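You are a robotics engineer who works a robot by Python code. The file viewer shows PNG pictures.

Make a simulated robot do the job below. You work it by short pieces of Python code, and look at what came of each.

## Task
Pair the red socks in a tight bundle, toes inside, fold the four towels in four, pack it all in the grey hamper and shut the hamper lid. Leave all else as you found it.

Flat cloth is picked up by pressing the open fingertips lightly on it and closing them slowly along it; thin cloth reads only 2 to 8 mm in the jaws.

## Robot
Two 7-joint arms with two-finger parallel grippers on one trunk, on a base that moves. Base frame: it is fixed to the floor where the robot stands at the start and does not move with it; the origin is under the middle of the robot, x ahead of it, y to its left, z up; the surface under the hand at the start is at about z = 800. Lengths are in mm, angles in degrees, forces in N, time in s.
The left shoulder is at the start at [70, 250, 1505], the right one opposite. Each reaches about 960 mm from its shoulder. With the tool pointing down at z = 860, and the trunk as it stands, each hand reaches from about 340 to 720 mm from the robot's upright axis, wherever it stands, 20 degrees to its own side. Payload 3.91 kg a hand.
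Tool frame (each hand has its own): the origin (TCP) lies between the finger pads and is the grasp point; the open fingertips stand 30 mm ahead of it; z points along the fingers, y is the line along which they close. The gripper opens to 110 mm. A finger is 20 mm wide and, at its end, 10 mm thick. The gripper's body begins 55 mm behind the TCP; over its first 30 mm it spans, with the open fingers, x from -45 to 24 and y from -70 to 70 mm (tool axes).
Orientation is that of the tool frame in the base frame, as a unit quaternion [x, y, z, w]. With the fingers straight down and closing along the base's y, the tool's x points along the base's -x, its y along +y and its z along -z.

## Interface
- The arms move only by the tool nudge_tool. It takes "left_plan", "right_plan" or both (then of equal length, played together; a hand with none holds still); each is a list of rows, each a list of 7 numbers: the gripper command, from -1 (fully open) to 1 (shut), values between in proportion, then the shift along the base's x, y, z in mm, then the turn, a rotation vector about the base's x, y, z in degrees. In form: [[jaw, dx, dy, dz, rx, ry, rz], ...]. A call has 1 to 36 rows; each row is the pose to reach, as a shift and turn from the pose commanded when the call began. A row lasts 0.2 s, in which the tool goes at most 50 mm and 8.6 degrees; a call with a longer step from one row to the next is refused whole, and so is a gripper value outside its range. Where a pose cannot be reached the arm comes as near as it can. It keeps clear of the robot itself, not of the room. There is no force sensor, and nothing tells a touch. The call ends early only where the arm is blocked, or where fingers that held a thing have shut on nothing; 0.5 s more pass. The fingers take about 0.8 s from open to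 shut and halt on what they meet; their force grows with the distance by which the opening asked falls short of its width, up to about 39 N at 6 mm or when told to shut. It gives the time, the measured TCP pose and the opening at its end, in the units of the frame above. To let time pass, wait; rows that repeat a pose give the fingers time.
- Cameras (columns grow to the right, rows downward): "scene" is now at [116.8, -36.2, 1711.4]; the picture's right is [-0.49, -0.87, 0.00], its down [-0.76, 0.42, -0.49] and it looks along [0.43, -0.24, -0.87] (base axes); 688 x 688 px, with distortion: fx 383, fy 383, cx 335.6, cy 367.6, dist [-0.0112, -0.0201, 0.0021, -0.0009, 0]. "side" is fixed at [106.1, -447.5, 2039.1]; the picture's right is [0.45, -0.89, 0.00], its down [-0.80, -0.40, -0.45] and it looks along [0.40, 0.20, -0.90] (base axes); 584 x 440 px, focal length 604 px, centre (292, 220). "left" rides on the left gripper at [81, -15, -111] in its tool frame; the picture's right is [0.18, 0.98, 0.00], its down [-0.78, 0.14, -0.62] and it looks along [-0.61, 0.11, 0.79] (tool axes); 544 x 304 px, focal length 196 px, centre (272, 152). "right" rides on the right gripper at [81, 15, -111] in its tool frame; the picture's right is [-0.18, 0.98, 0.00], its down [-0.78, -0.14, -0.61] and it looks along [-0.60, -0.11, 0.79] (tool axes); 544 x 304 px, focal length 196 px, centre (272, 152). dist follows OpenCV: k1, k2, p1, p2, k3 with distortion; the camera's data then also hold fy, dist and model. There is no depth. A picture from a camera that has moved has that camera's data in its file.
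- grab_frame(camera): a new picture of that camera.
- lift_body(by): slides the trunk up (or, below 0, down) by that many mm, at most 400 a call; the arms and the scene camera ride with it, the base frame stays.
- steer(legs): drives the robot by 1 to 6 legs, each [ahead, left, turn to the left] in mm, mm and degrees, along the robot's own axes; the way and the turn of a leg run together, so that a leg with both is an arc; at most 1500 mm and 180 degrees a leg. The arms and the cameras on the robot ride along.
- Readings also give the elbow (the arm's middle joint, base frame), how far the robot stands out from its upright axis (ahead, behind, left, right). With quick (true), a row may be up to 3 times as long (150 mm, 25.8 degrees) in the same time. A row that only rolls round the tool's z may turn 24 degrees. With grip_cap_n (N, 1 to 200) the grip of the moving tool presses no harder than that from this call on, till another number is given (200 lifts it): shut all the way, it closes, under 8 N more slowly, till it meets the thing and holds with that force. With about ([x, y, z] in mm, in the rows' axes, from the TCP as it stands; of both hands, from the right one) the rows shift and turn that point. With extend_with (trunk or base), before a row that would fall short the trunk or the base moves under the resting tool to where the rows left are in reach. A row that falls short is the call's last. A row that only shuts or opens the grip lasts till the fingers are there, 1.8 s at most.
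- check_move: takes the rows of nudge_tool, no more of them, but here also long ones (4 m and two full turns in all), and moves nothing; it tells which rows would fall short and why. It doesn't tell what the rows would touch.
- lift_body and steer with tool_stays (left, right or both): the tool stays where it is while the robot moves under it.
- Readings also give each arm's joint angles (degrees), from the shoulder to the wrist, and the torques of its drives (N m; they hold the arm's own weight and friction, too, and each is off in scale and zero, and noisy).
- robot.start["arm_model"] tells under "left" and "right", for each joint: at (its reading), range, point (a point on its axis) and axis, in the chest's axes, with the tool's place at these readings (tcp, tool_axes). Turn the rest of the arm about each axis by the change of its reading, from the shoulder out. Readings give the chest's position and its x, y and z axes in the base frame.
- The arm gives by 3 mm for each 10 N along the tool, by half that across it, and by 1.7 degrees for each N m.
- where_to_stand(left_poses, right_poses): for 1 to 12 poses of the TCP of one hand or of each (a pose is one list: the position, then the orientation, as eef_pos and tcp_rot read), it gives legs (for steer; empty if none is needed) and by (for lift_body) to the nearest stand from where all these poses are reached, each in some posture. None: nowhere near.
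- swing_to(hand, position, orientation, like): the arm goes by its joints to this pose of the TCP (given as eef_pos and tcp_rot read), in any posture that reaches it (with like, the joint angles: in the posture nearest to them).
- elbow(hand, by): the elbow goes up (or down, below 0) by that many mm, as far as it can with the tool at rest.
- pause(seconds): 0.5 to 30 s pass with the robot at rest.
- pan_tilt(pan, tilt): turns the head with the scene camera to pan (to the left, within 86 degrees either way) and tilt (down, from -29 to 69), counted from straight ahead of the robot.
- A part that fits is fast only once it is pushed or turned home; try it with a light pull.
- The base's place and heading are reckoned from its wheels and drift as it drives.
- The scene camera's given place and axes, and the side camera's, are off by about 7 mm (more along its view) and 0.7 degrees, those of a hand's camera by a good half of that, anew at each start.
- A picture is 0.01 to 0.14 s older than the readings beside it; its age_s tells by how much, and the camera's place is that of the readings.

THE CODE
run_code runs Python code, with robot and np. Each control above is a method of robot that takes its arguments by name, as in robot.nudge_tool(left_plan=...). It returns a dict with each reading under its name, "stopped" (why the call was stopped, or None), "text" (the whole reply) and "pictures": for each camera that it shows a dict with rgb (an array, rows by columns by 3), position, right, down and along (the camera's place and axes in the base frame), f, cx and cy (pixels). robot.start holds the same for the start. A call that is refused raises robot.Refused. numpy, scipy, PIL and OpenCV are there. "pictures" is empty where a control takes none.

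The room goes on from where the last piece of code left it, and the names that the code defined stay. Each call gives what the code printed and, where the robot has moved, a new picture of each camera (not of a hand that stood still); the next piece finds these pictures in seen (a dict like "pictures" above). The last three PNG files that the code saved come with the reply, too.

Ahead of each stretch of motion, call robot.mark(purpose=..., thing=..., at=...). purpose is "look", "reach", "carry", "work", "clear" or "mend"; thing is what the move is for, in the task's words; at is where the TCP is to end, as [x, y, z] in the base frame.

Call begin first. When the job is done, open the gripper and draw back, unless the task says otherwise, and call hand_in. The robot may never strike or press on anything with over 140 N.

Request:
begin()

```text
The code runs in /workdir/runs/start0.
time: 0.0
left_eef_pos: [660.2, -57.1, 1158.1]
left_tcp_rot: [0.002, 1.0, 0.003, -0.001]
left_gripper_width: 110.0
left_joint angles: [73.0, 3.0, -86.0, 62.5, 73.3, -85.0, 59.4]
left_joint torques: [29.84, -0.98, 6.56, 2.27, 0.04, -0.26, 0.02]
left_elbow: [452.9, 251.0, 1389.1]
right_eef_pos: [354.4, -357.1, 1096.4]
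right_tcp_rot: [0.0, 1.0, 0.002, 0.003]
right_gripper_width: 110.0
right_joint angles: [-12.1, 23.8, 6.3, 129.0, 27.5, -115.1, 11.3]
right_joint torques: [4.52, 7.63, 2.68, 8.34, 0.05, 0.08, 0.1]
right_elbow: [13.1, -414.2, 1144.0]
trunk travel left (down, up): [-940.0, 0.0]
robot x, y, heading: [-0.6, 2.3, -0.1]
stands out: [720.0, 290.0, 330.0, 490.0]
chest position: [4.8, -1.8, 1504.5]
chest axes: [[1.0, 0.0, -0.0032], [0.0, 1.0, 0.0012], [0.0032, -0.0012, 1.0]]
head pan, tilt: [-29.1, 60.4]
at 0 s; pictures: scene, right, left, side
```

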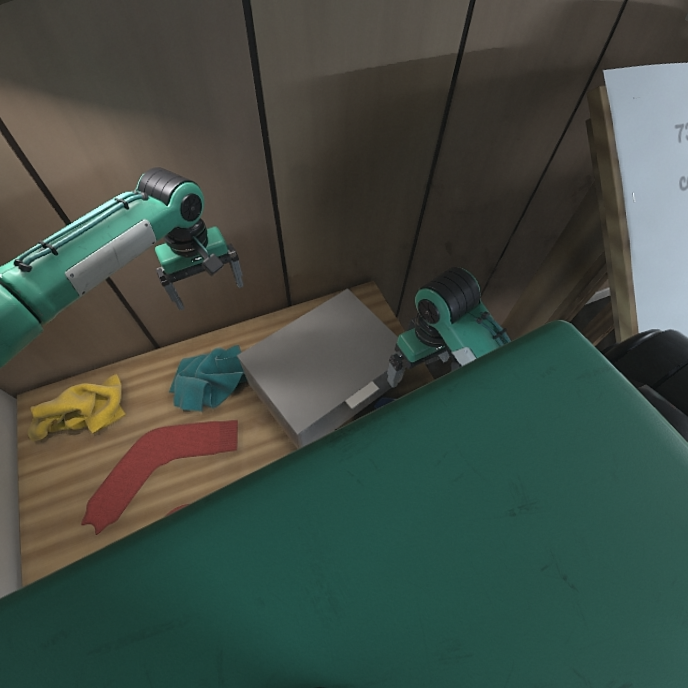

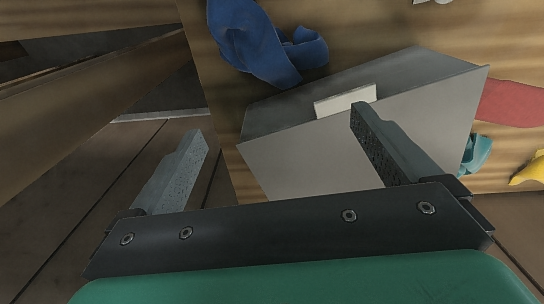

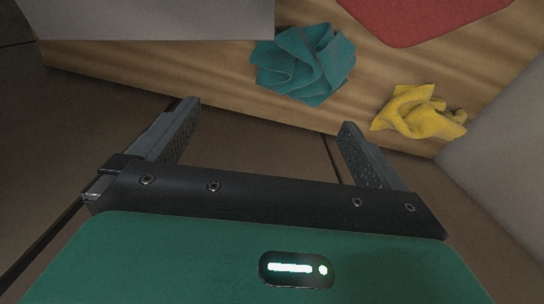

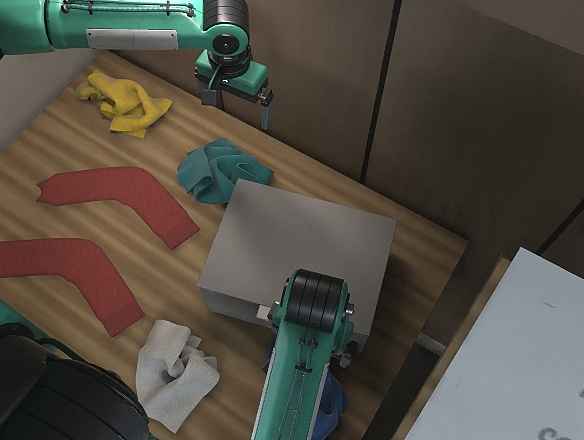

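```python
import numpy as np, cv2, json
from PIL import Image
print(robot.start.keys())
for k,v in robot.start.items():
    if k not in('pictures','text'):
        print(k,v)
for c,p in robot.start['pictures'].items():
    print(c,{k:(v if k!='rgb' else v.shape) for k,v in p.items()})
print([m for m in dir(robot) if not m.startswith('_')])
P=robot.start['pictures']
Image.fromarray(P['side']['rgb']).resize((584*2,440*2),Image.LANCZOS).save('a.png')
Image.fromarray(P['scene']['rgb'][250:650,0:480]).resize((480*3,400*3),Image.LANCZOS).save('b.png')
Image.fromarray(P['right']['rgb']).resize((544*2,304*2),Image.LANCZOS).save('c.png')
```

```text
dict_keys(['stopped', 'text', 'time', 'left_eef_pos', 'left_tcp_rot', 'left_gripper_width', 'left_joint angles', 'left_joint torques', 'left_elbow', 'right_eef_pos', 'right_tcp_rot', 'right_gripper_width', 'right_joint angles', 'right_joint torques', 'right_elbow', 'trunk travel left (down, up)', 'robot x, y, heading', 'stands out', 'chest position', 'chest axes', 'head pan, tilt', 'pictures', 'arm_model'])
stopped None
time 0.0
left_eef_pos [660.2, -57.1, 1158.1]
left_tcp_rot [0.002, 1.0, 0.003, -0.001]
left_gripper_width 110.0
left_joint angles [73.0, 3.0, -86.0, 62.5, 73.3, -85.0, 59.4]
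left_joint torques [29.84, -0.98, 6.56, 2.27, 0.04, -0.26, 0.02]
left_elbow [452.9, 251.0, 1389.1]
right_eef_pos [354.4, -357.1, 1096.4]
right_tcp_rot [0.0, 1.0, 0.002, 0.003]
right_gripper_width 110.0
right_joint angles [-12.1, 23.8, 6.3, 129.0, 27.5, -115.1, 11.3]
right_joint torques [4.52, 7.63, 2.68, 8.34, 0.05, 0.08, 0.1]
right_elbow [13.1, -414.2, 1144.0]
trunk travel left (down, up) [-940.0, 0.0]
robot x, y, heading [-0.6, 2.3, -0.1]
stands out [720.0, 290.0, 330.0, 490.0]
chest position [4.8, -1.8, 1504.5]
chest axes [[1.0, 0.0, -0.0032], [0.0, 1.0, 0.0012], [0.0032, -0.0012, 1.0]]
head pan, tilt [-29.1, 60.4]
arm_model {'left': {'at': [73.01, 3.03, -86.02, 62.49, 73.3, -85.05, 59.45], 'range': [[-66.0, 170.0], [-23.0, 147.0], [-147.0, 147.0], [2.0, 144.0], [-164.0, 164.0], [-115.0, 115.0], [-172.0, 172.0]], 'point': [[65.2, 176.2, 0.3], [65.2, 251.8, 0.2], [179.9, 258.1, -34.4], [449.0, 252.8, -114.2], [525.0, 161.2, -130.1], [651.8, -55.0, -152.0], [652.1, -54.8, -207.0]], 'axis': [[0.0, -1.0, 0.0012], [0.2892, 0.0011, 0.9573], [-0.9559, -0.0524, 0.2888], [-0.285, -0.0704, -0.9559], [-0.504, 0.8593, 0.0869], [-0.8628, -0.5055, -0.0061], [-0.0049, -0.0036, 1.0]], 'slides': [False, False, False, False, False, False, False], 'tcp': [652.7, -54.3, -342.0], 'tool_axes': [[-1.0, 0.0033, -0.0049], [0.0033, 1.0, 0.0036], [0.0049, 0.0036, -1.0]]}, 'right': {'at': [-12.12, 23.84, 6.28, 128.96, 27.52, -115.14, 11.34], 'range': [[-66.0, 170.0], [-23.0, 147.0], [-147.0, 147.0], [2.0, 144.0], [-164.0, 164.0], [-115.0, 115.0], [-172.0, 172.0]], 'point': [[65.2, -172.6, 0.7], [65.2, -248.2, 0.8], [42.5, -296.8, -106.5], [9.2, -412.3, -360.2], [123.0, -398.9, -324.5], [345.0, -354.4, -214.7], [345.7, -354.4, -269.7]], 'axis': [[0.0, -1.0, 0.0012], [-0.9784, 0.0002, 0.2068], [-0.1892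, -0.4053, -0.8944], [-0.0239, -0.9087, 0.4168], [0.8823, 0.1769, 0.4362], [0.1961, -0.9806, 0.0011], [0.0126, 0.0014, -0.9999]], 'slides': [False, False, False, False, False, False, False], 'tcp': [347.4, -354.2, -404.7], 'tool_axes': [[-0.9999, 0.0005, -0.0126], [0.0005, 1.0, 0.0014], [0.0126, 0.0014, -0.9999]]}}
scene {'position': array([ 116.8,  -36.2, 1711.4]), 'right': array([-4.869e-01, -8.735e-01,  5.000e-04]), 'down': array([-0.7608,  0.4238, -0.4915]), 'along': array([ 0.4291, -0.2397, -0.8709]), 'f': 383.0, 'cx': 335.6, 'cy': 367.6, 'fy': 383.0, 'dist': array([-0.0112, -0.0201,  0.0021, -0.0009,  0.    ]), 'model': 'radial', 'age_s': 0.131, 'rgb': (688, 688, 3)}
right {'position': array([ 272.7, -342.7, 1207.7]), 'right': array([0.1777, 0.9841, 0.0041]), 'down': array([ 0.7716, -0.1419,  0.62  ]), 'along': array([ 0.6107, -0.107 , -0.7846]), 'f': 195.8, 'cx': 272.0, 'cy': 152.0, 'age_s': 0.122, 'rgb': (304, 544, 3)}
left {'position': array([ 580.4,  -70.2, 1269. ]), 'right': array([-0.1758,  0.9845,  0.0053]), 'down': array([0.7764, 0.1353, 0.6154]), 'along': array([ 0.6051,  0.1123, -0.7881]), 'f': 195.8, 'cx': 272.0, 'cy': 152.0, 'age_s': 0.116, 'rgb': (304, 544, 3)}
side {'position': array([ 106.1, -447.5, 2039.1]), 'right': array([ 0.4499, -0.8931,  0.    ]), 'down': array([-0.7994, -0.4027, -0.4458]), 'along': array([ 0.3981,  0.2006, -0.8951]), 'f': 604.4, 'cx': 292.0, 'cy': 220.0, 'age_s': 0.125, 'rgb': (440, 584, 3)}
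['Refused', 'start']
at 0 s; pictures: a.png, b.png, c.png
```

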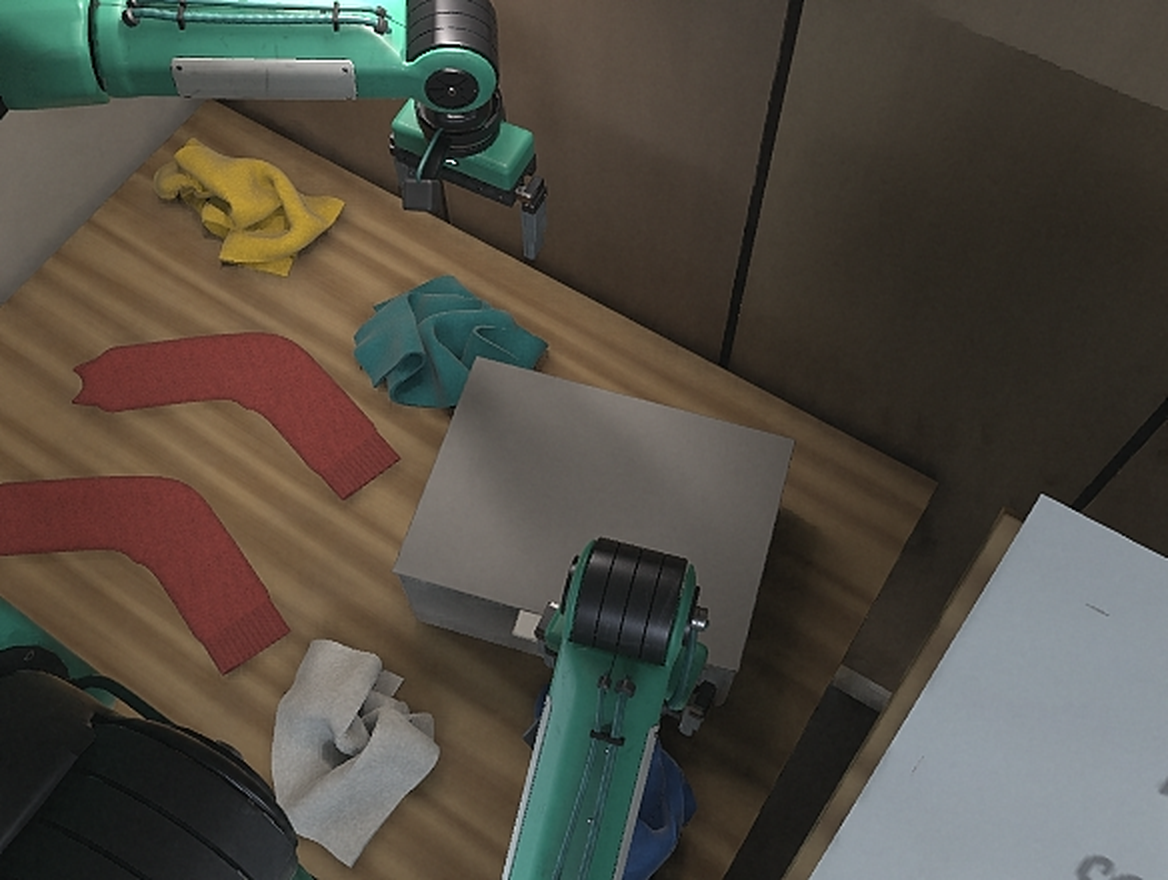

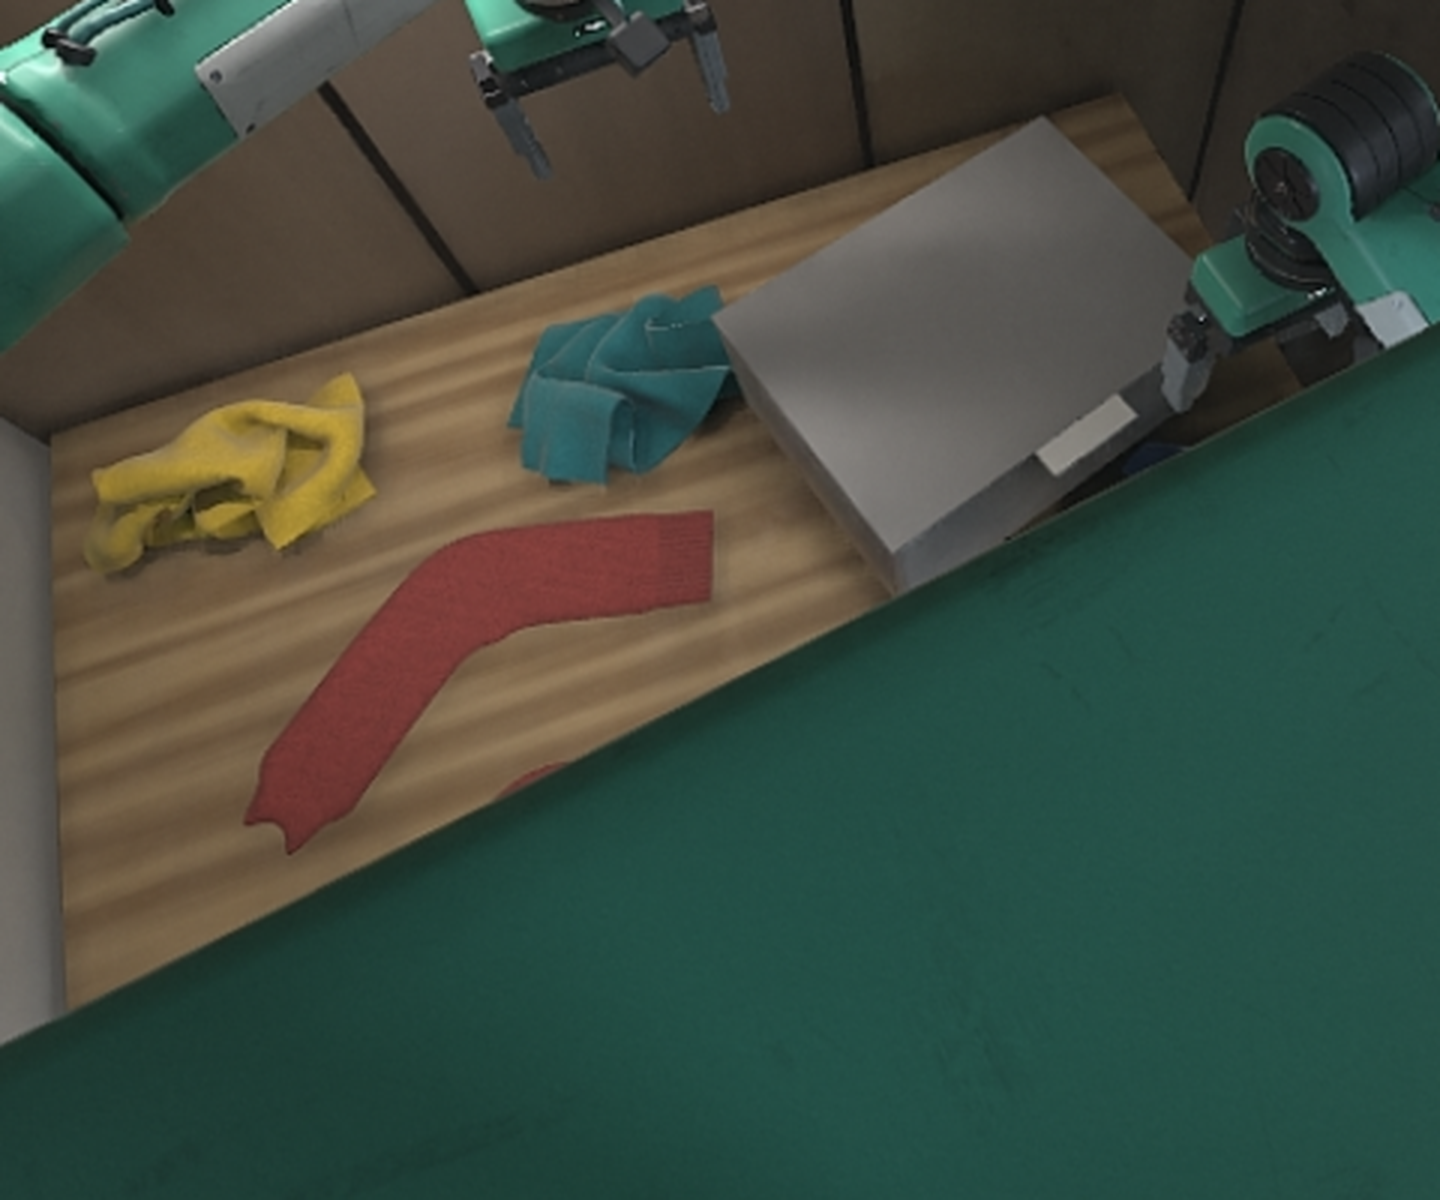

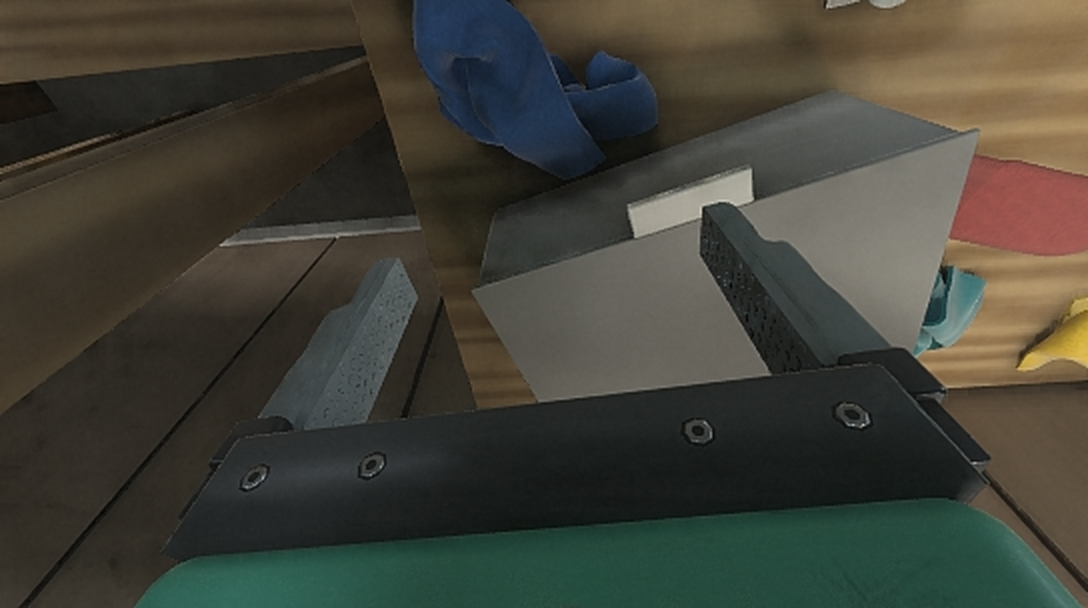

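```python
from scipy.spatial.transform import Rotation as Rot
from PIL import ImageDraw
def ray(p,u,v):
    fy=p.get('fy',p['f'])
    if 'dist' in p and p['dist'] is not None:
        K=np.array([[p['f'],0,p['cx']],[0,fy,p['cy']],[0,0,1.]])
        x,y=cv2.undistortPoints(np.array([[[u,v]]],float),K,np.array(p['dist'],float))[0,0]
    else:
        x,y=(u-p['cx'])/p['f'],(v-p['cy'])/fy
    d=np.array(p['along'])+x*np.array(p['right'])+y*np.array(p['down'])
    return np.array(p['position'],float),d/np.linalg.norm(d)
def onz(p,u,v,z=800):
    o,d=ray(p,u,v); return o+d*(z-o[2])/d[2]
def proj(p,X):
    X=np.asarray(X,float); d=X-np.array(p['position'])
    zc=d@np.array(p['along']); x=d@np.array(p['right'])/zc; y=d@np.array(p['down'])/zc
    if 'dist' in p and p['dist'] is not None:
        k1,k2,p1,p2,k3=p['dist']; r2=x*x+y*y
        f=1+k1*r2+k2*r2**2+k3*r2**3
        x,y=x*f+2*p1*x*y+p2*(r2+2*x*x), y*f+p1*(r2+2*y*y)+2*p2*x*y
        zc=np.where(r2>2.2,-1,zc)
    u=p['cx']+p['f']*x; v=p['cy']+p.get('fy',p['f'])*y
    u=np.where(zc>0,u,-1e4); v=np.where(zc>0,v,-1e4)
    return np.stack([u,v],-1)
def tri(*obs):
    A=np.zeros((3,3));b=np.zeros(3);R=[]
    for p,u,v in obs:
        o,d=ray(p,u,v);M=np.eye(3)-np.outer(d,d);A+=M;b+=M@o;R.append((o,M))
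    X=np.linalg.solve(A,b)
    return X.round(1),[round(float(np.linalg.norm(M@(X-o))),1) for o,M in R]
def ortho(p,xr=(150,850),yr=(-600,550),z=800,s=1.0,grid=50,name=None,gain=1.0,marks=None):
    xs=np.arange(xr[1],xr[0],-1/s); ys=np.arange(yr[1],yr[0],-1/s)
    Xg,Yg=np.meshgrid(xs,ys,indexing='ij')
    uv=proj(p,np.stack([Xg,Yg,np.full_like(Xg,z)],-1)).astype(np.float32)
    im=cv2.remap(p['rgb'],uv[...,0],uv[...,1],cv2.INTER_CUBIC)
    im=np.clip(im.astype(float)*gain,0,255).astype(np.uint8)
    if name is None: return im
    I=Image.fromarray(im); D=ImageDraw.Draw(I,'RGBA')
    if grid:
        for x in range(int(np.ceil(xr[0]/grid))*grid,int(xr[1]),grid):
            r=(xr[1]-x)*s; D.line([(0,r),(I.width,r)],fill=(255,255,255,45)); D.text((2,r-10),str(x),fill=(255,255,0,255))
        for y in range(int(np.ceil(yr[0]/grid))*grid,int(yr[1]),grid):
            c=(yr[1]-y)*s; D.line([(c,0),(c,I.height)],fill=(255,255,255,45)); D.text((c+2,2),str(y),fill=(255,255,0,255))
    for m in (marks or []):
        r=(xr[1]-m[0])*s;c=(yr[1]-m[1])*s; D.ellipse([c-4,r-4,c+4,r+4],outline=(255,0,255,255),width=2)
    I.save(name); return im
P0=robot.start['pictures']
ortho(P0['side'],xr=(50,850),yr=(-700,650),name='a.png',gain=1.3)
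ortho(P0['scene'],xr=(50,850),yr=(-700,650),name='b.png',gain=1.3)
ortho(P0['right'],xr=(50,850),yr=(-700,650),name='c.png',gain=1.3)
S,C,Rr,L=P0['side'],P0['scene'],P0['right'],P0['left']
print('lid FL',tri((S,394/2,571/2),(C,893/3,250+553/3),(Rr,977/2,129/2)))
print('lid BL',tri((S,477/2,356/2),(C,712/3,250+317/3)))
print('lid BR',tri((S,794/2,439/2),(C,1044/3,250+116/3)))
print('lid FR',tri((S,738/2,669/2),(Rr,473/2,291/2)))
print('tab L',tri((S,513/2,635/2),(C,1057/3,250+476/3),(Rr,751/2,166/2)))
print('tab R',tri((C,1138/3,250+417/3),(Rr,628/2,206/2)))
print('table BR',tri((S,937/2,484/2),(C,1121/3,250+93/3)))
print('table BL',tri((S,207/2,101/2),(C,51/3,250+436/3)))
print('cuff',tri((S,400/2,459/2),(C,712/3,250+511/3)),tri((S,344/2,499/2),(C,711/3,250+601/3)))
print('toe',tri((S,73/2,403/2),(C,290/3,250+854/3)))
```

```text
lid FL (array([ 383. , -101.7,  960.9]), [5.8, 5.3, 3.5])
lid BL (array([625. , -61.9, 957.4]), [0.9, 0.9])
lid BR (array([ 689.6, -391.9,  941.3]), [1.6, 1.6])
lid FR (array([ 445.7, -433.7,  951.9]), [3.0, 3.0])
tab L (array([ 381.7, -229.6,  953.8]), [7.2, 3.9, 4.0])
tab R (array([ 397.9, -304.2,  949.2]), [0.2, 0.2])
table BR (array([ 792. , -550.8,  786.8]), [1.6, 1.6])
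table BL (array([832.7, 445.2, 882. ]), [2.8, 2.8])
cuff (array([541. ,   2.8, 815.1]), [4.7, 4.7]) (array([470.4,  32.7, 815. ]), [4.2, 4.2])
toe (array([424.6, 349.3, 857.7]), [7.7, 7.7])
at 0 s; pictures: a.png, b.png, c.png
```

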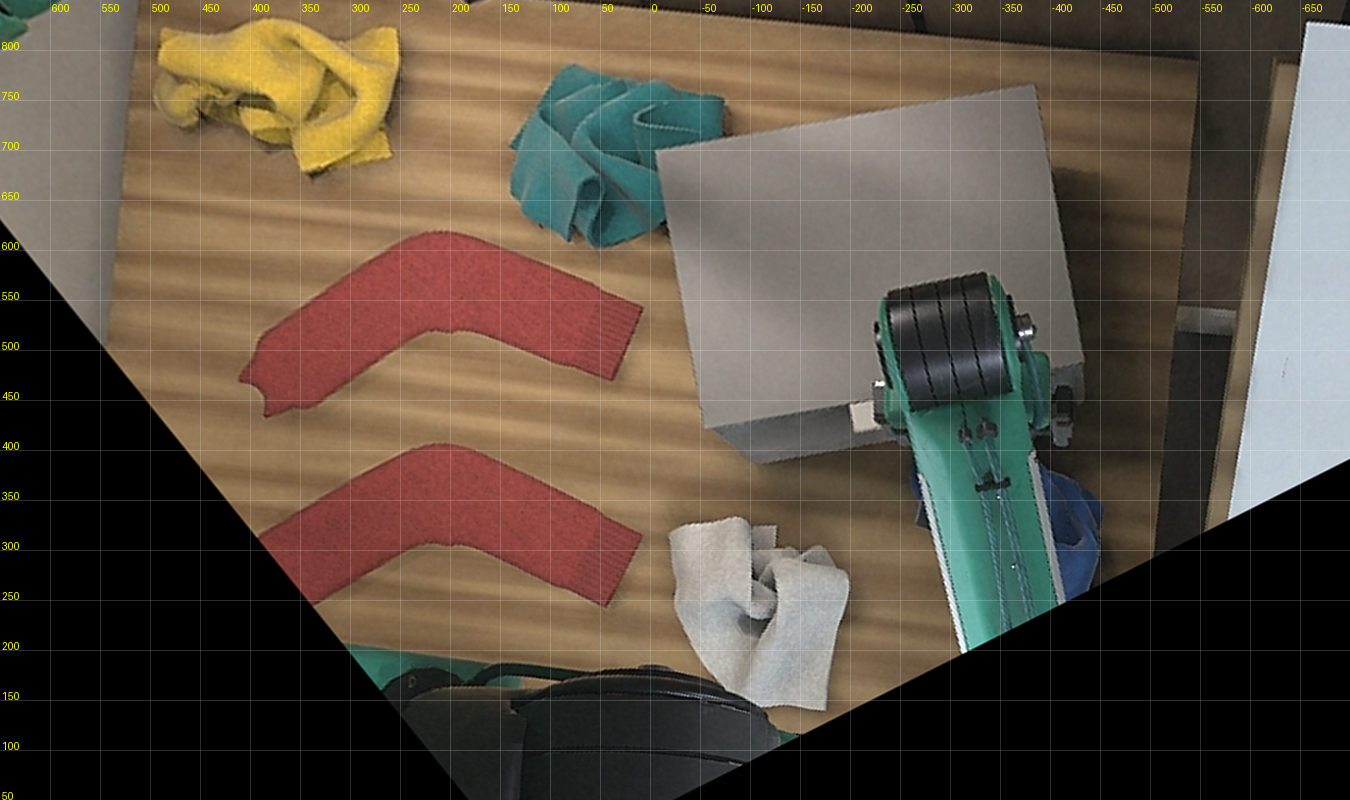

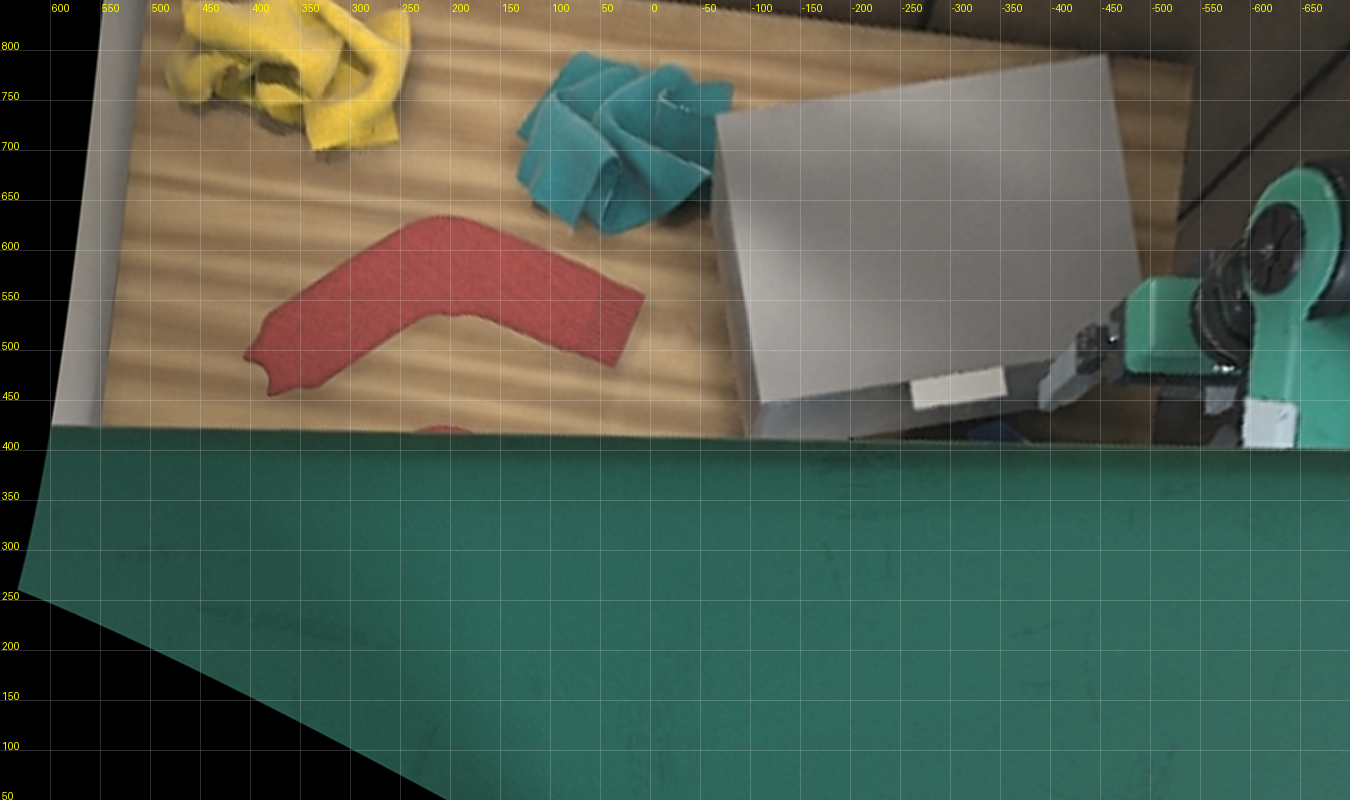

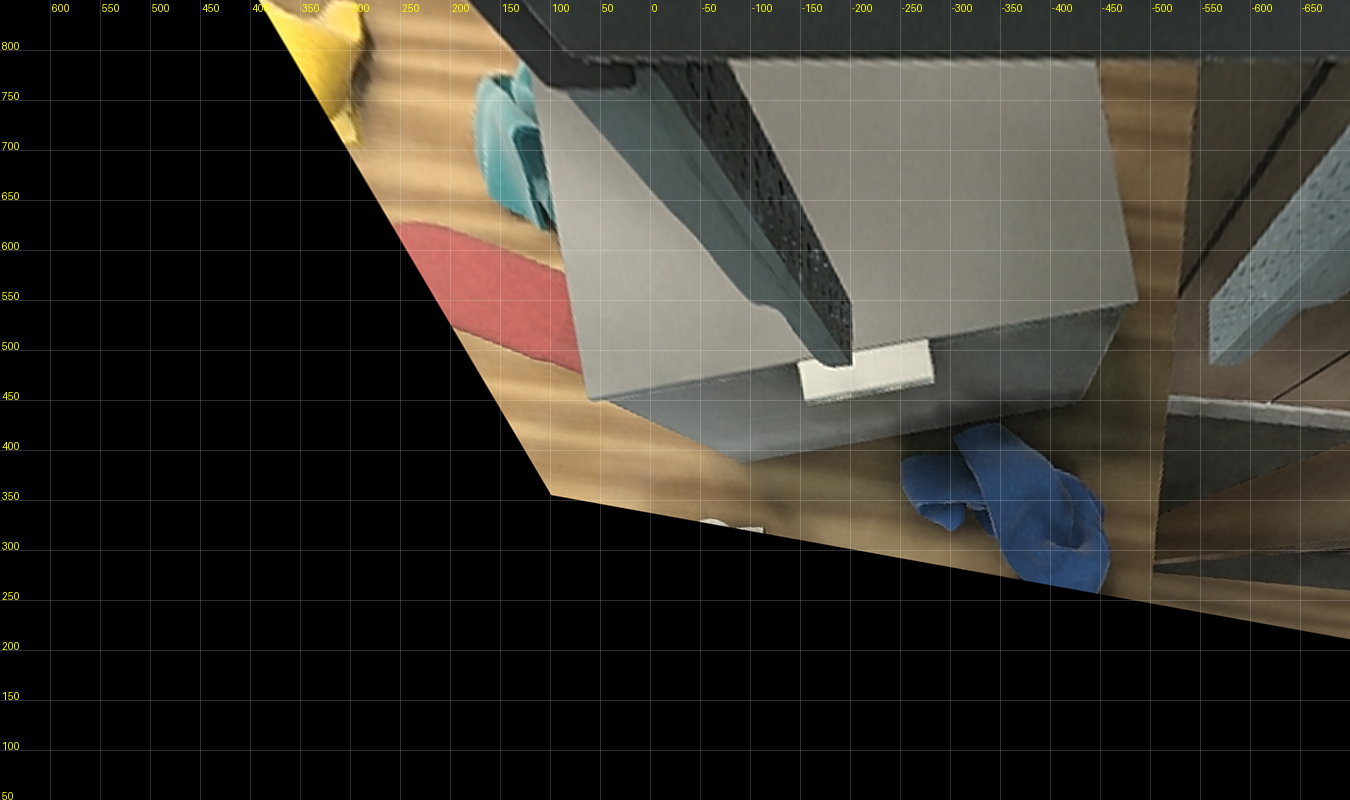

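```python
import time
t=time.time()
r=robot.check_move(left_plan=[[-1,-250,300,-330,0,0,0]]); print(r['text'], time.time()-t); print(r.keys())
r=robot.where_to_stand(left_poses=[[330,350,830,0,1,0,0],[560,380,830,0,1,0,0],[750,300,850,0,1,0,0]],right_poses=[[280,30,830,0,1,0,0],[520,30,830,0,1,0,0],[200,-100,830,0,1,0,0],[650,-230,1200,0,1,0,0]]); print(r['text'])
t=time.time(); g=robot.grab_frame(camera='side'); print(g['text'],time.time()-t)
```

```text
every row is in reach 0.06419062614440918
dict_keys(['stopped', 'text', 'every row is in reach', 'pictures'])
legs: [[75.0, 75.0, 0.0], [0.0, 0.0, -15.0]]
by: -200.0
taken 0.3824894428253174
at 0 s; pictures: scene, side
```

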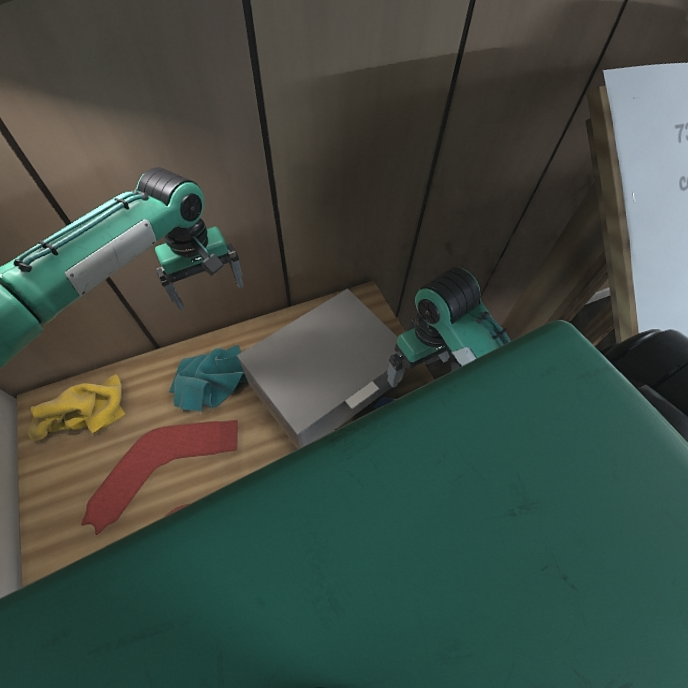

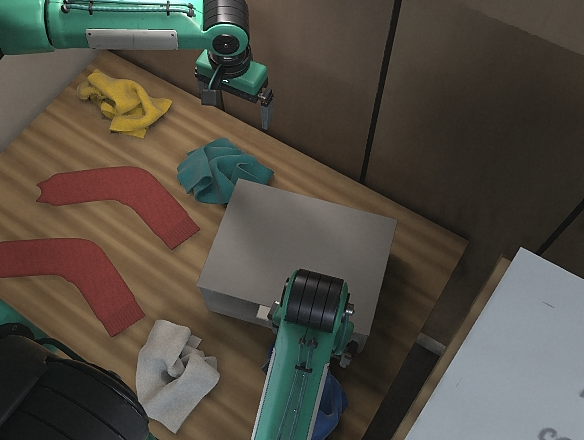

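```python
from scipy.interpolate import PchipInterpolator
from scipy.optimize import least_squares
np.set_printoptions(suppress=True,precision=1,linewidth=160)
ST=dict(robot.start); CMD={}; JAW={'left':-1.0,'right':-1.0}; LOG=[]
def sync(h=None):
    for k in ([h] if h else ['left','right']):
        CMD[k]=(np.array(ST[k+'_eef_pos'],float),Rot.from_quat(ST[k+'_tcp_rot']))
sync()
def upd(r):
    for k,v in r.items():
        if k not in('pictures',): ST[k]=v
    return r
def jw(mm): return float(np.clip(1-2*mm/110,-1,1))
RD=Rot.from_quat([0,1,0,0])
def ori(yaw=0,lean=0,lean_dir=0,roll=0):
    # fingers down, turned by yaw about z; then the fingertips lean by 'lean' toward bearing lean_dir
    a=np.radians(lean_dir); ax=np.array([np.sin(a),-np.cos(a),0])
    return Rot.from_rotvec(ax*np.radians(lean))*Rot.from_euler('z',yaw,degrees=True)*RD*Rot.from_euler('z',roll,degrees=True)
def tcp_of(tip,R): return np.array(tip,float)-30*R.apply([0,0,1])
def tip_of(h): return np.array(ST[h+'_eef_pos'])+30*Rot.from_quat(ST[h+'_tcp_rot']).apply([0,0,1])
def W(tip=None,R=None,g=None,v=None,n=None): return dict(tip=None if tip is None else np.array(tip,float),R=R,g=g,v=v,n=n)
def build(left=None,right=None,v=40,w=7.5):
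    # waypoints are fingertip places; v in mm a row; returns absolute rows
    H={h:x for h,x in(('left',left),('right',right)) if x is not None}
    N=len(next(iter(H.values()))); K={}
    for h,ws in H.items():
        assert len(ws)==N
        p,R=CMD[h]; p=p+30*R.apply([0,0,1]); g=JAW[h]; L=[(p,R,g)]
        for x in ws:
            x=x or W()
            p=p if x['tip'] is None else x['tip']; R=R if x['R'] is None else x['R']; g=g if x['g'] is None else (jw(x['g']))
            L.append((p,R,g))
        K[h]=L
    T=[]
    for i in range(N):
        t=0.3
        for h in H:
            x=H[h][i] or W(); a,b=K[h][i],K[h][i+1]
            t=max(t,np.linalg.norm(b[0]-a[0])/(x['v'] or v),np.degrees((b[1]*a[1].inv()).magnitude())/w,x['n'] or 0)
        T.append(t)
    T=np.array(T)
    for it in range(60):
        ts=np.r_[0,np.cumsum(T)]; n=int(np.ceil(ts[-1]-1e-6)); ts=ts*n/ts[-1]; out={}; bad=set()
        for h,L in K.items():
            Pp=PchipInterpolator(ts,np.array([l[0] for l in L]))(np.arange(n+1))
            G=np.interp(np.arange(n+1),ts,[l[2] for l in L]); rows=[]
            for k in range(n+1):
                i=min(np.searchsorted(ts,k,side='right')-1,N-1); s=(k-ts[i])/(ts[i+1]-ts[i])
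                R=Rot.from_rotvec(s*(L[i+1][1]*L[i][1].inv()).as_rotvec())*L[i][1]
                rows.append((tcp_of(Pp[k],R),R,float(np.clip(G[k],-1,1))))
                if k and (np.linalg.norm(rows[-1][0]-rows[-2][0])>49 or np.degrees((R*rows[-2][1].inv()).magnitude())>8.4):
                    bad.add(i); bad.add(min(np.searchsorted(ts,k-1,side='right')-1,N-1))
            out[h]=rows[1:]
        if not bad: return out
        for i in bad: T[i]*=1.05
    raise RuntimeError('no timing')
def rel(h,rows):
    p0,R0=CMD[h]
    return [[g,*map(float,p-p0),*map(float,np.degrees((R*R0.inv()).as_rotvec()))] for p,R,g in rows]
def show():
    for h in('left','right'):
        print(h,'tip',tip_of(h),'err',np.array(ST[h+'_eef_pos'])-CMD[h][0],'w',ST[h+'_gripper_width'],'elb',ST[h+'_elbow'],'q',ST[h+'_joint angles'])
def chk(left=None,right=None,**k):
    o=build(left,right,**k); n=len(next(iter(o.values()))); idx=np.unique(np.linspace(0,n-1,min(n,36)).round().astype(int))
    r=robot.check_move(**{h+'_plan':rel(h,[o[h][i] for i in idx]) for h in o}); print(n,'rows:',r['text']); return 'every row is in reach' in r['text']
def play(o,quiet=False,**kw):
    n=len(next(iter(o.values()))); m=int(np.ceil(n/36)); step=int(np.ceil(n/m))
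    for a in range(0,n,step):
        t=time.time()
        r=robot.nudge_tool(**{h+'_plan':rel(h,o[h][a:a+step]) for h in o},**kw); upd(r)
        for h in o:
            p,R,g=o[h][a:a+step][-1]; CMD[h]=(p,R); JAW[h]=g
        LOG.append(r)
        off=max(np.linalg.norm(np.array(ST[h+'_eef_pos'])-CMD[h][0]) for h in o)
        if r['stopped'] or off>12:
            print('STOP',r['stopped'],off); print(r['text']); sync(); return False
    if not quiet: print('rows',n,'t',ST['time'],'wall %.0f'%(time.time()-t)); show()
    return True
def go(left=None,right=None,v=40,w=7.5,quiet=False,**kw):
    return play(build(left,right,v,w),quiet=quiet,**kw)
def mark(purpose,thing,at): robot.mark(purpose=purpose,thing=thing,at=[float(a) for a in at])
def grab(c): 
    r=robot.grab_frame(camera=c); return r['pictures'][c]
def crop(p,box,k,name,gain=1.0,pts=None):
    x0,y0,x1,y1=box
    im=cv2.resize(p['rgb'][y0:y1,x0:x1],None,fx=k,fy=k,interpolation=cv2.INTER_CUBIC)
    I=Image.fromarray(np.clip(im*float(gain),0,255).astype(np.uint8)); D=ImageDraw.Draw(I)
    st=10 if k>=6 else 20
    for u in range((x0//st+1)*st,x1,st): D.line([((u-x0+.5)*k,0),((u-x0+.5)*k,6)],fill='yellow'); D.text(((u-x0+.5)*k+2,6),str(u),fill='yellow')
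    for v in range((y0//st+1)*st,y1,st): D.line([(0,(v-y0+.5)*k),(6,(v-y0+.5)*k)],fill='yellow'); D.text((8,(v-y0+.5)*k-5),str(v),fill='yellow')
    for q in (pts if pts is not None else []):
        u,v=(q[0]-x0+.5)*k,(q[1]-y0+.5)*k; D.ellipse([u-3,v-3,u+3,v+3],outline='magenta')
    I.save(name)
# arm model
AM=robot.start['arm_model']
def fk(h,q,full=False):
    m=AM[h]; R=np.eye(3); t=np.zeros(3); pts=[]
    for i in range(7):
        p=np.array(m['point'][i]); Ri=Rot.from_rotvec(np.array(m['axis'][i])/np.linalg.norm(m['axis'][i])*np.radians(q[i]-m['at'][i])).as_matrix()
        pts.append(R@p+t); t=t+R@(p-Ri@p); R=R@Ri
    tcp=R@np.array(m['tcp'])+t; A=R@np.array(m['tool_axes']).T
    return (tcp,A,np.array(pts)) if full else (tcp,A)
crop(P0['right'],(225,30,500,200),5,'a.png',1.3)
ortho(P0['right'],xr=(330,480),yr=(-460,-80),z=952,s=3.5,grid=25,name='b.png',gain=1.3)
for nm,(u,v) in dict(FL=(488.5,64.5),FR=(236.5,145.5),t1=(375.5,84),t2=(314,104),t3=(377,101),t4=(317,119)).items(): print(nm,onz(P0['right'],u,v,952))
```

```text
FL [384.5 -90.  952. ]
FR [ 448.1 -431.8  952. ]
t1 [ 384.6 -224.2  952. ]
t2 [ 398.3 -304.7  952. ]
t3 [ 409.5 -218.7  952. ]
t4 [ 422.8 -301.5  952. ]
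at 0 s; pictures: a.png, b.png
```

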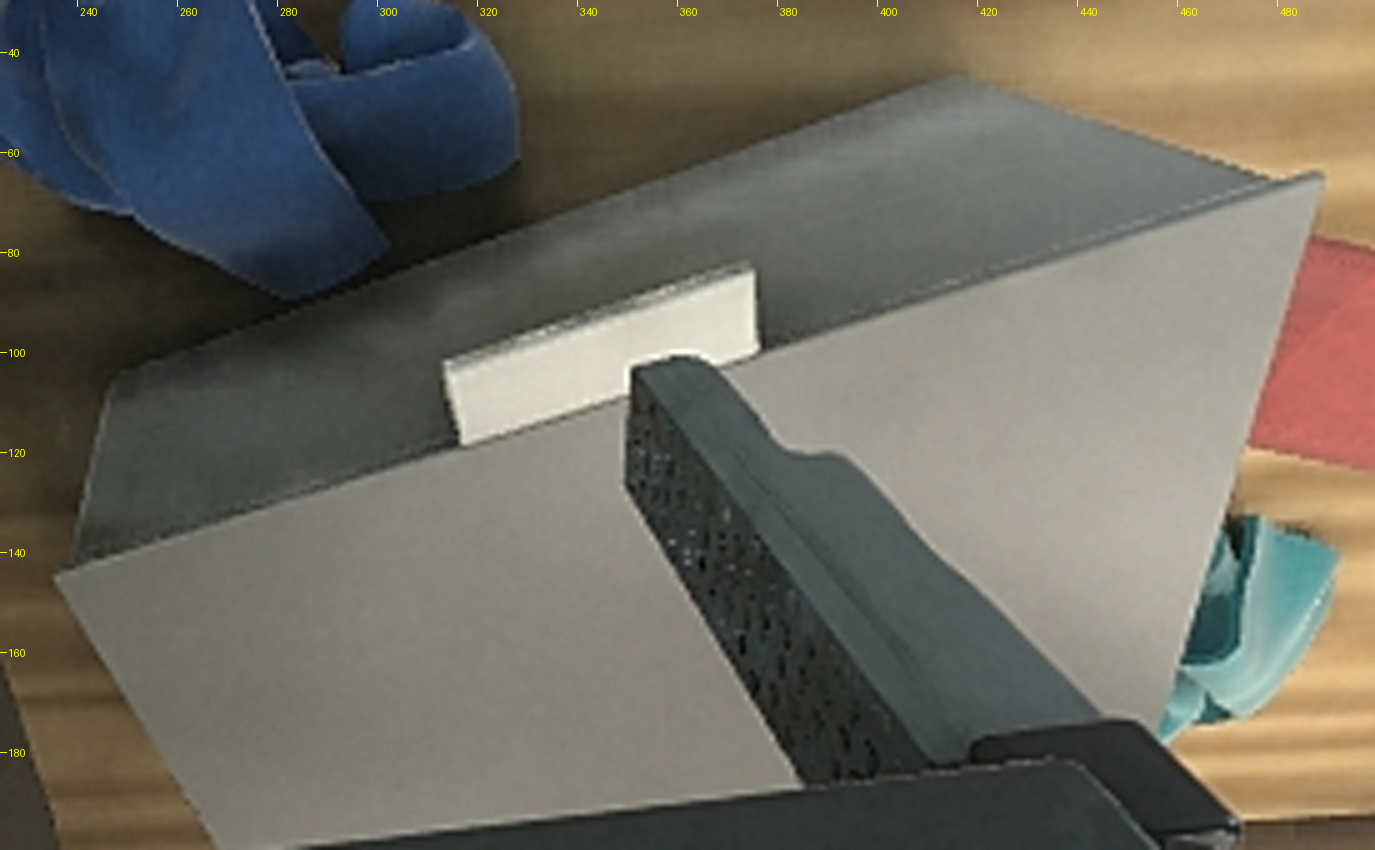

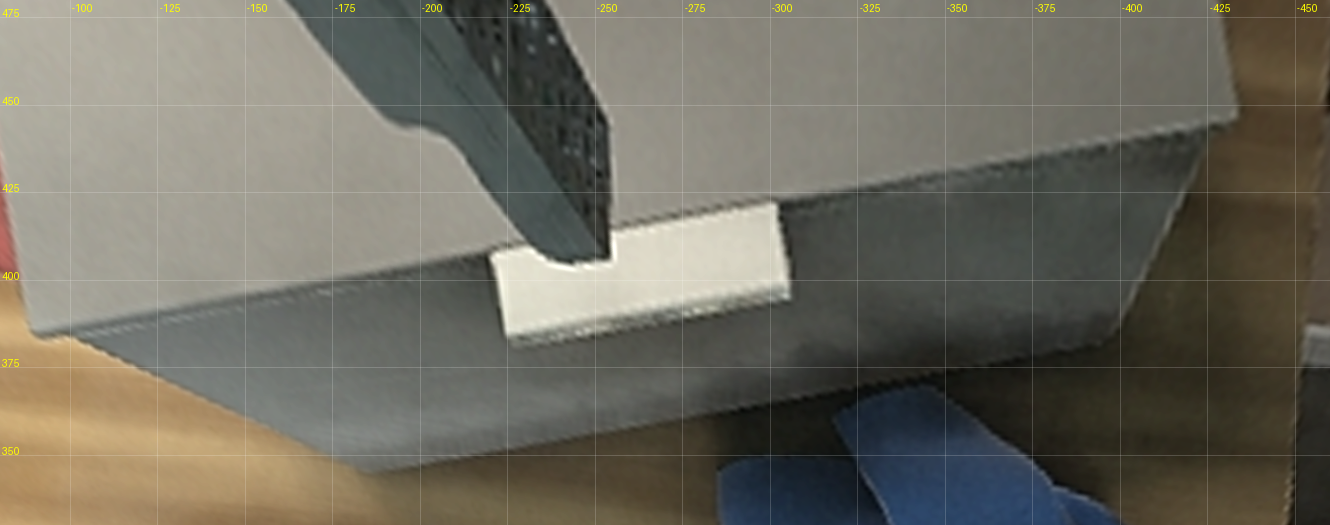

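```python
def fingerpts(h,st=None):
    st=st or ST
    p=np.array(st[h+'_eef_pos']);R=Rot.from_quat(st[h+'_tcp_rot']);w=st[h+'_gripper_width']/2
    return np.array([p+R.apply([x,s*(w+t),30]) for s in(1,-1) for t in(0,10) for x in(10,-10)])
def tile(names,out,cols=2):
    ims=[Image.open(n) for n in names]; w=max(i.width for i in ims); h=max(i.height for i in ims)
    I=Image.new('RGB',(w*cols,h*int(np.ceil(len(ims)/cols))))
    for k,i in enumerate(ims): I.paste(i,((k%cols)*w,(k//cols)*h))
    I.save(out)
crop(C,(160,250,260,320),7,'t1.png',1.5,proj(C,fingerpts('left')))
crop(C,(350,340,450,410),7,'t2.png',1.5,proj(C,fingerpts('right')))
crop(S,(190,75,290,145),7,'t3.png',1.5,proj(S,fingerpts('left')))
crop(S,(290,315,390,385),7,'t4.png',1.5,proj(S,fingerpts('right')))
tile(['t1.png','t2.png','t3.png','t4.png'],'a.png')
crop(Rr,(165,110,235,170),10,'t1.png',1.5,proj(Rr,fingerpts('right')))
crop(Rr,(330,85,400,145),10,'t2.png',1.5,proj(Rr,fingerpts('right')))
crop(L,(155,80,225,140),10,'t3.png',1.5,proj(L,fingerpts('left')))
crop(L,(315,105,385,165),10,'t4.png',1.5,proj(L,fingerpts('left')))
tile(['t1.png','t2.png','t3.png','t4.png'],'b.png')
crop(L,(0,0,544,200),3,'c.png',1.5)
```

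```text
at 0 s; pictures: t4.png, b.png, c.png
```

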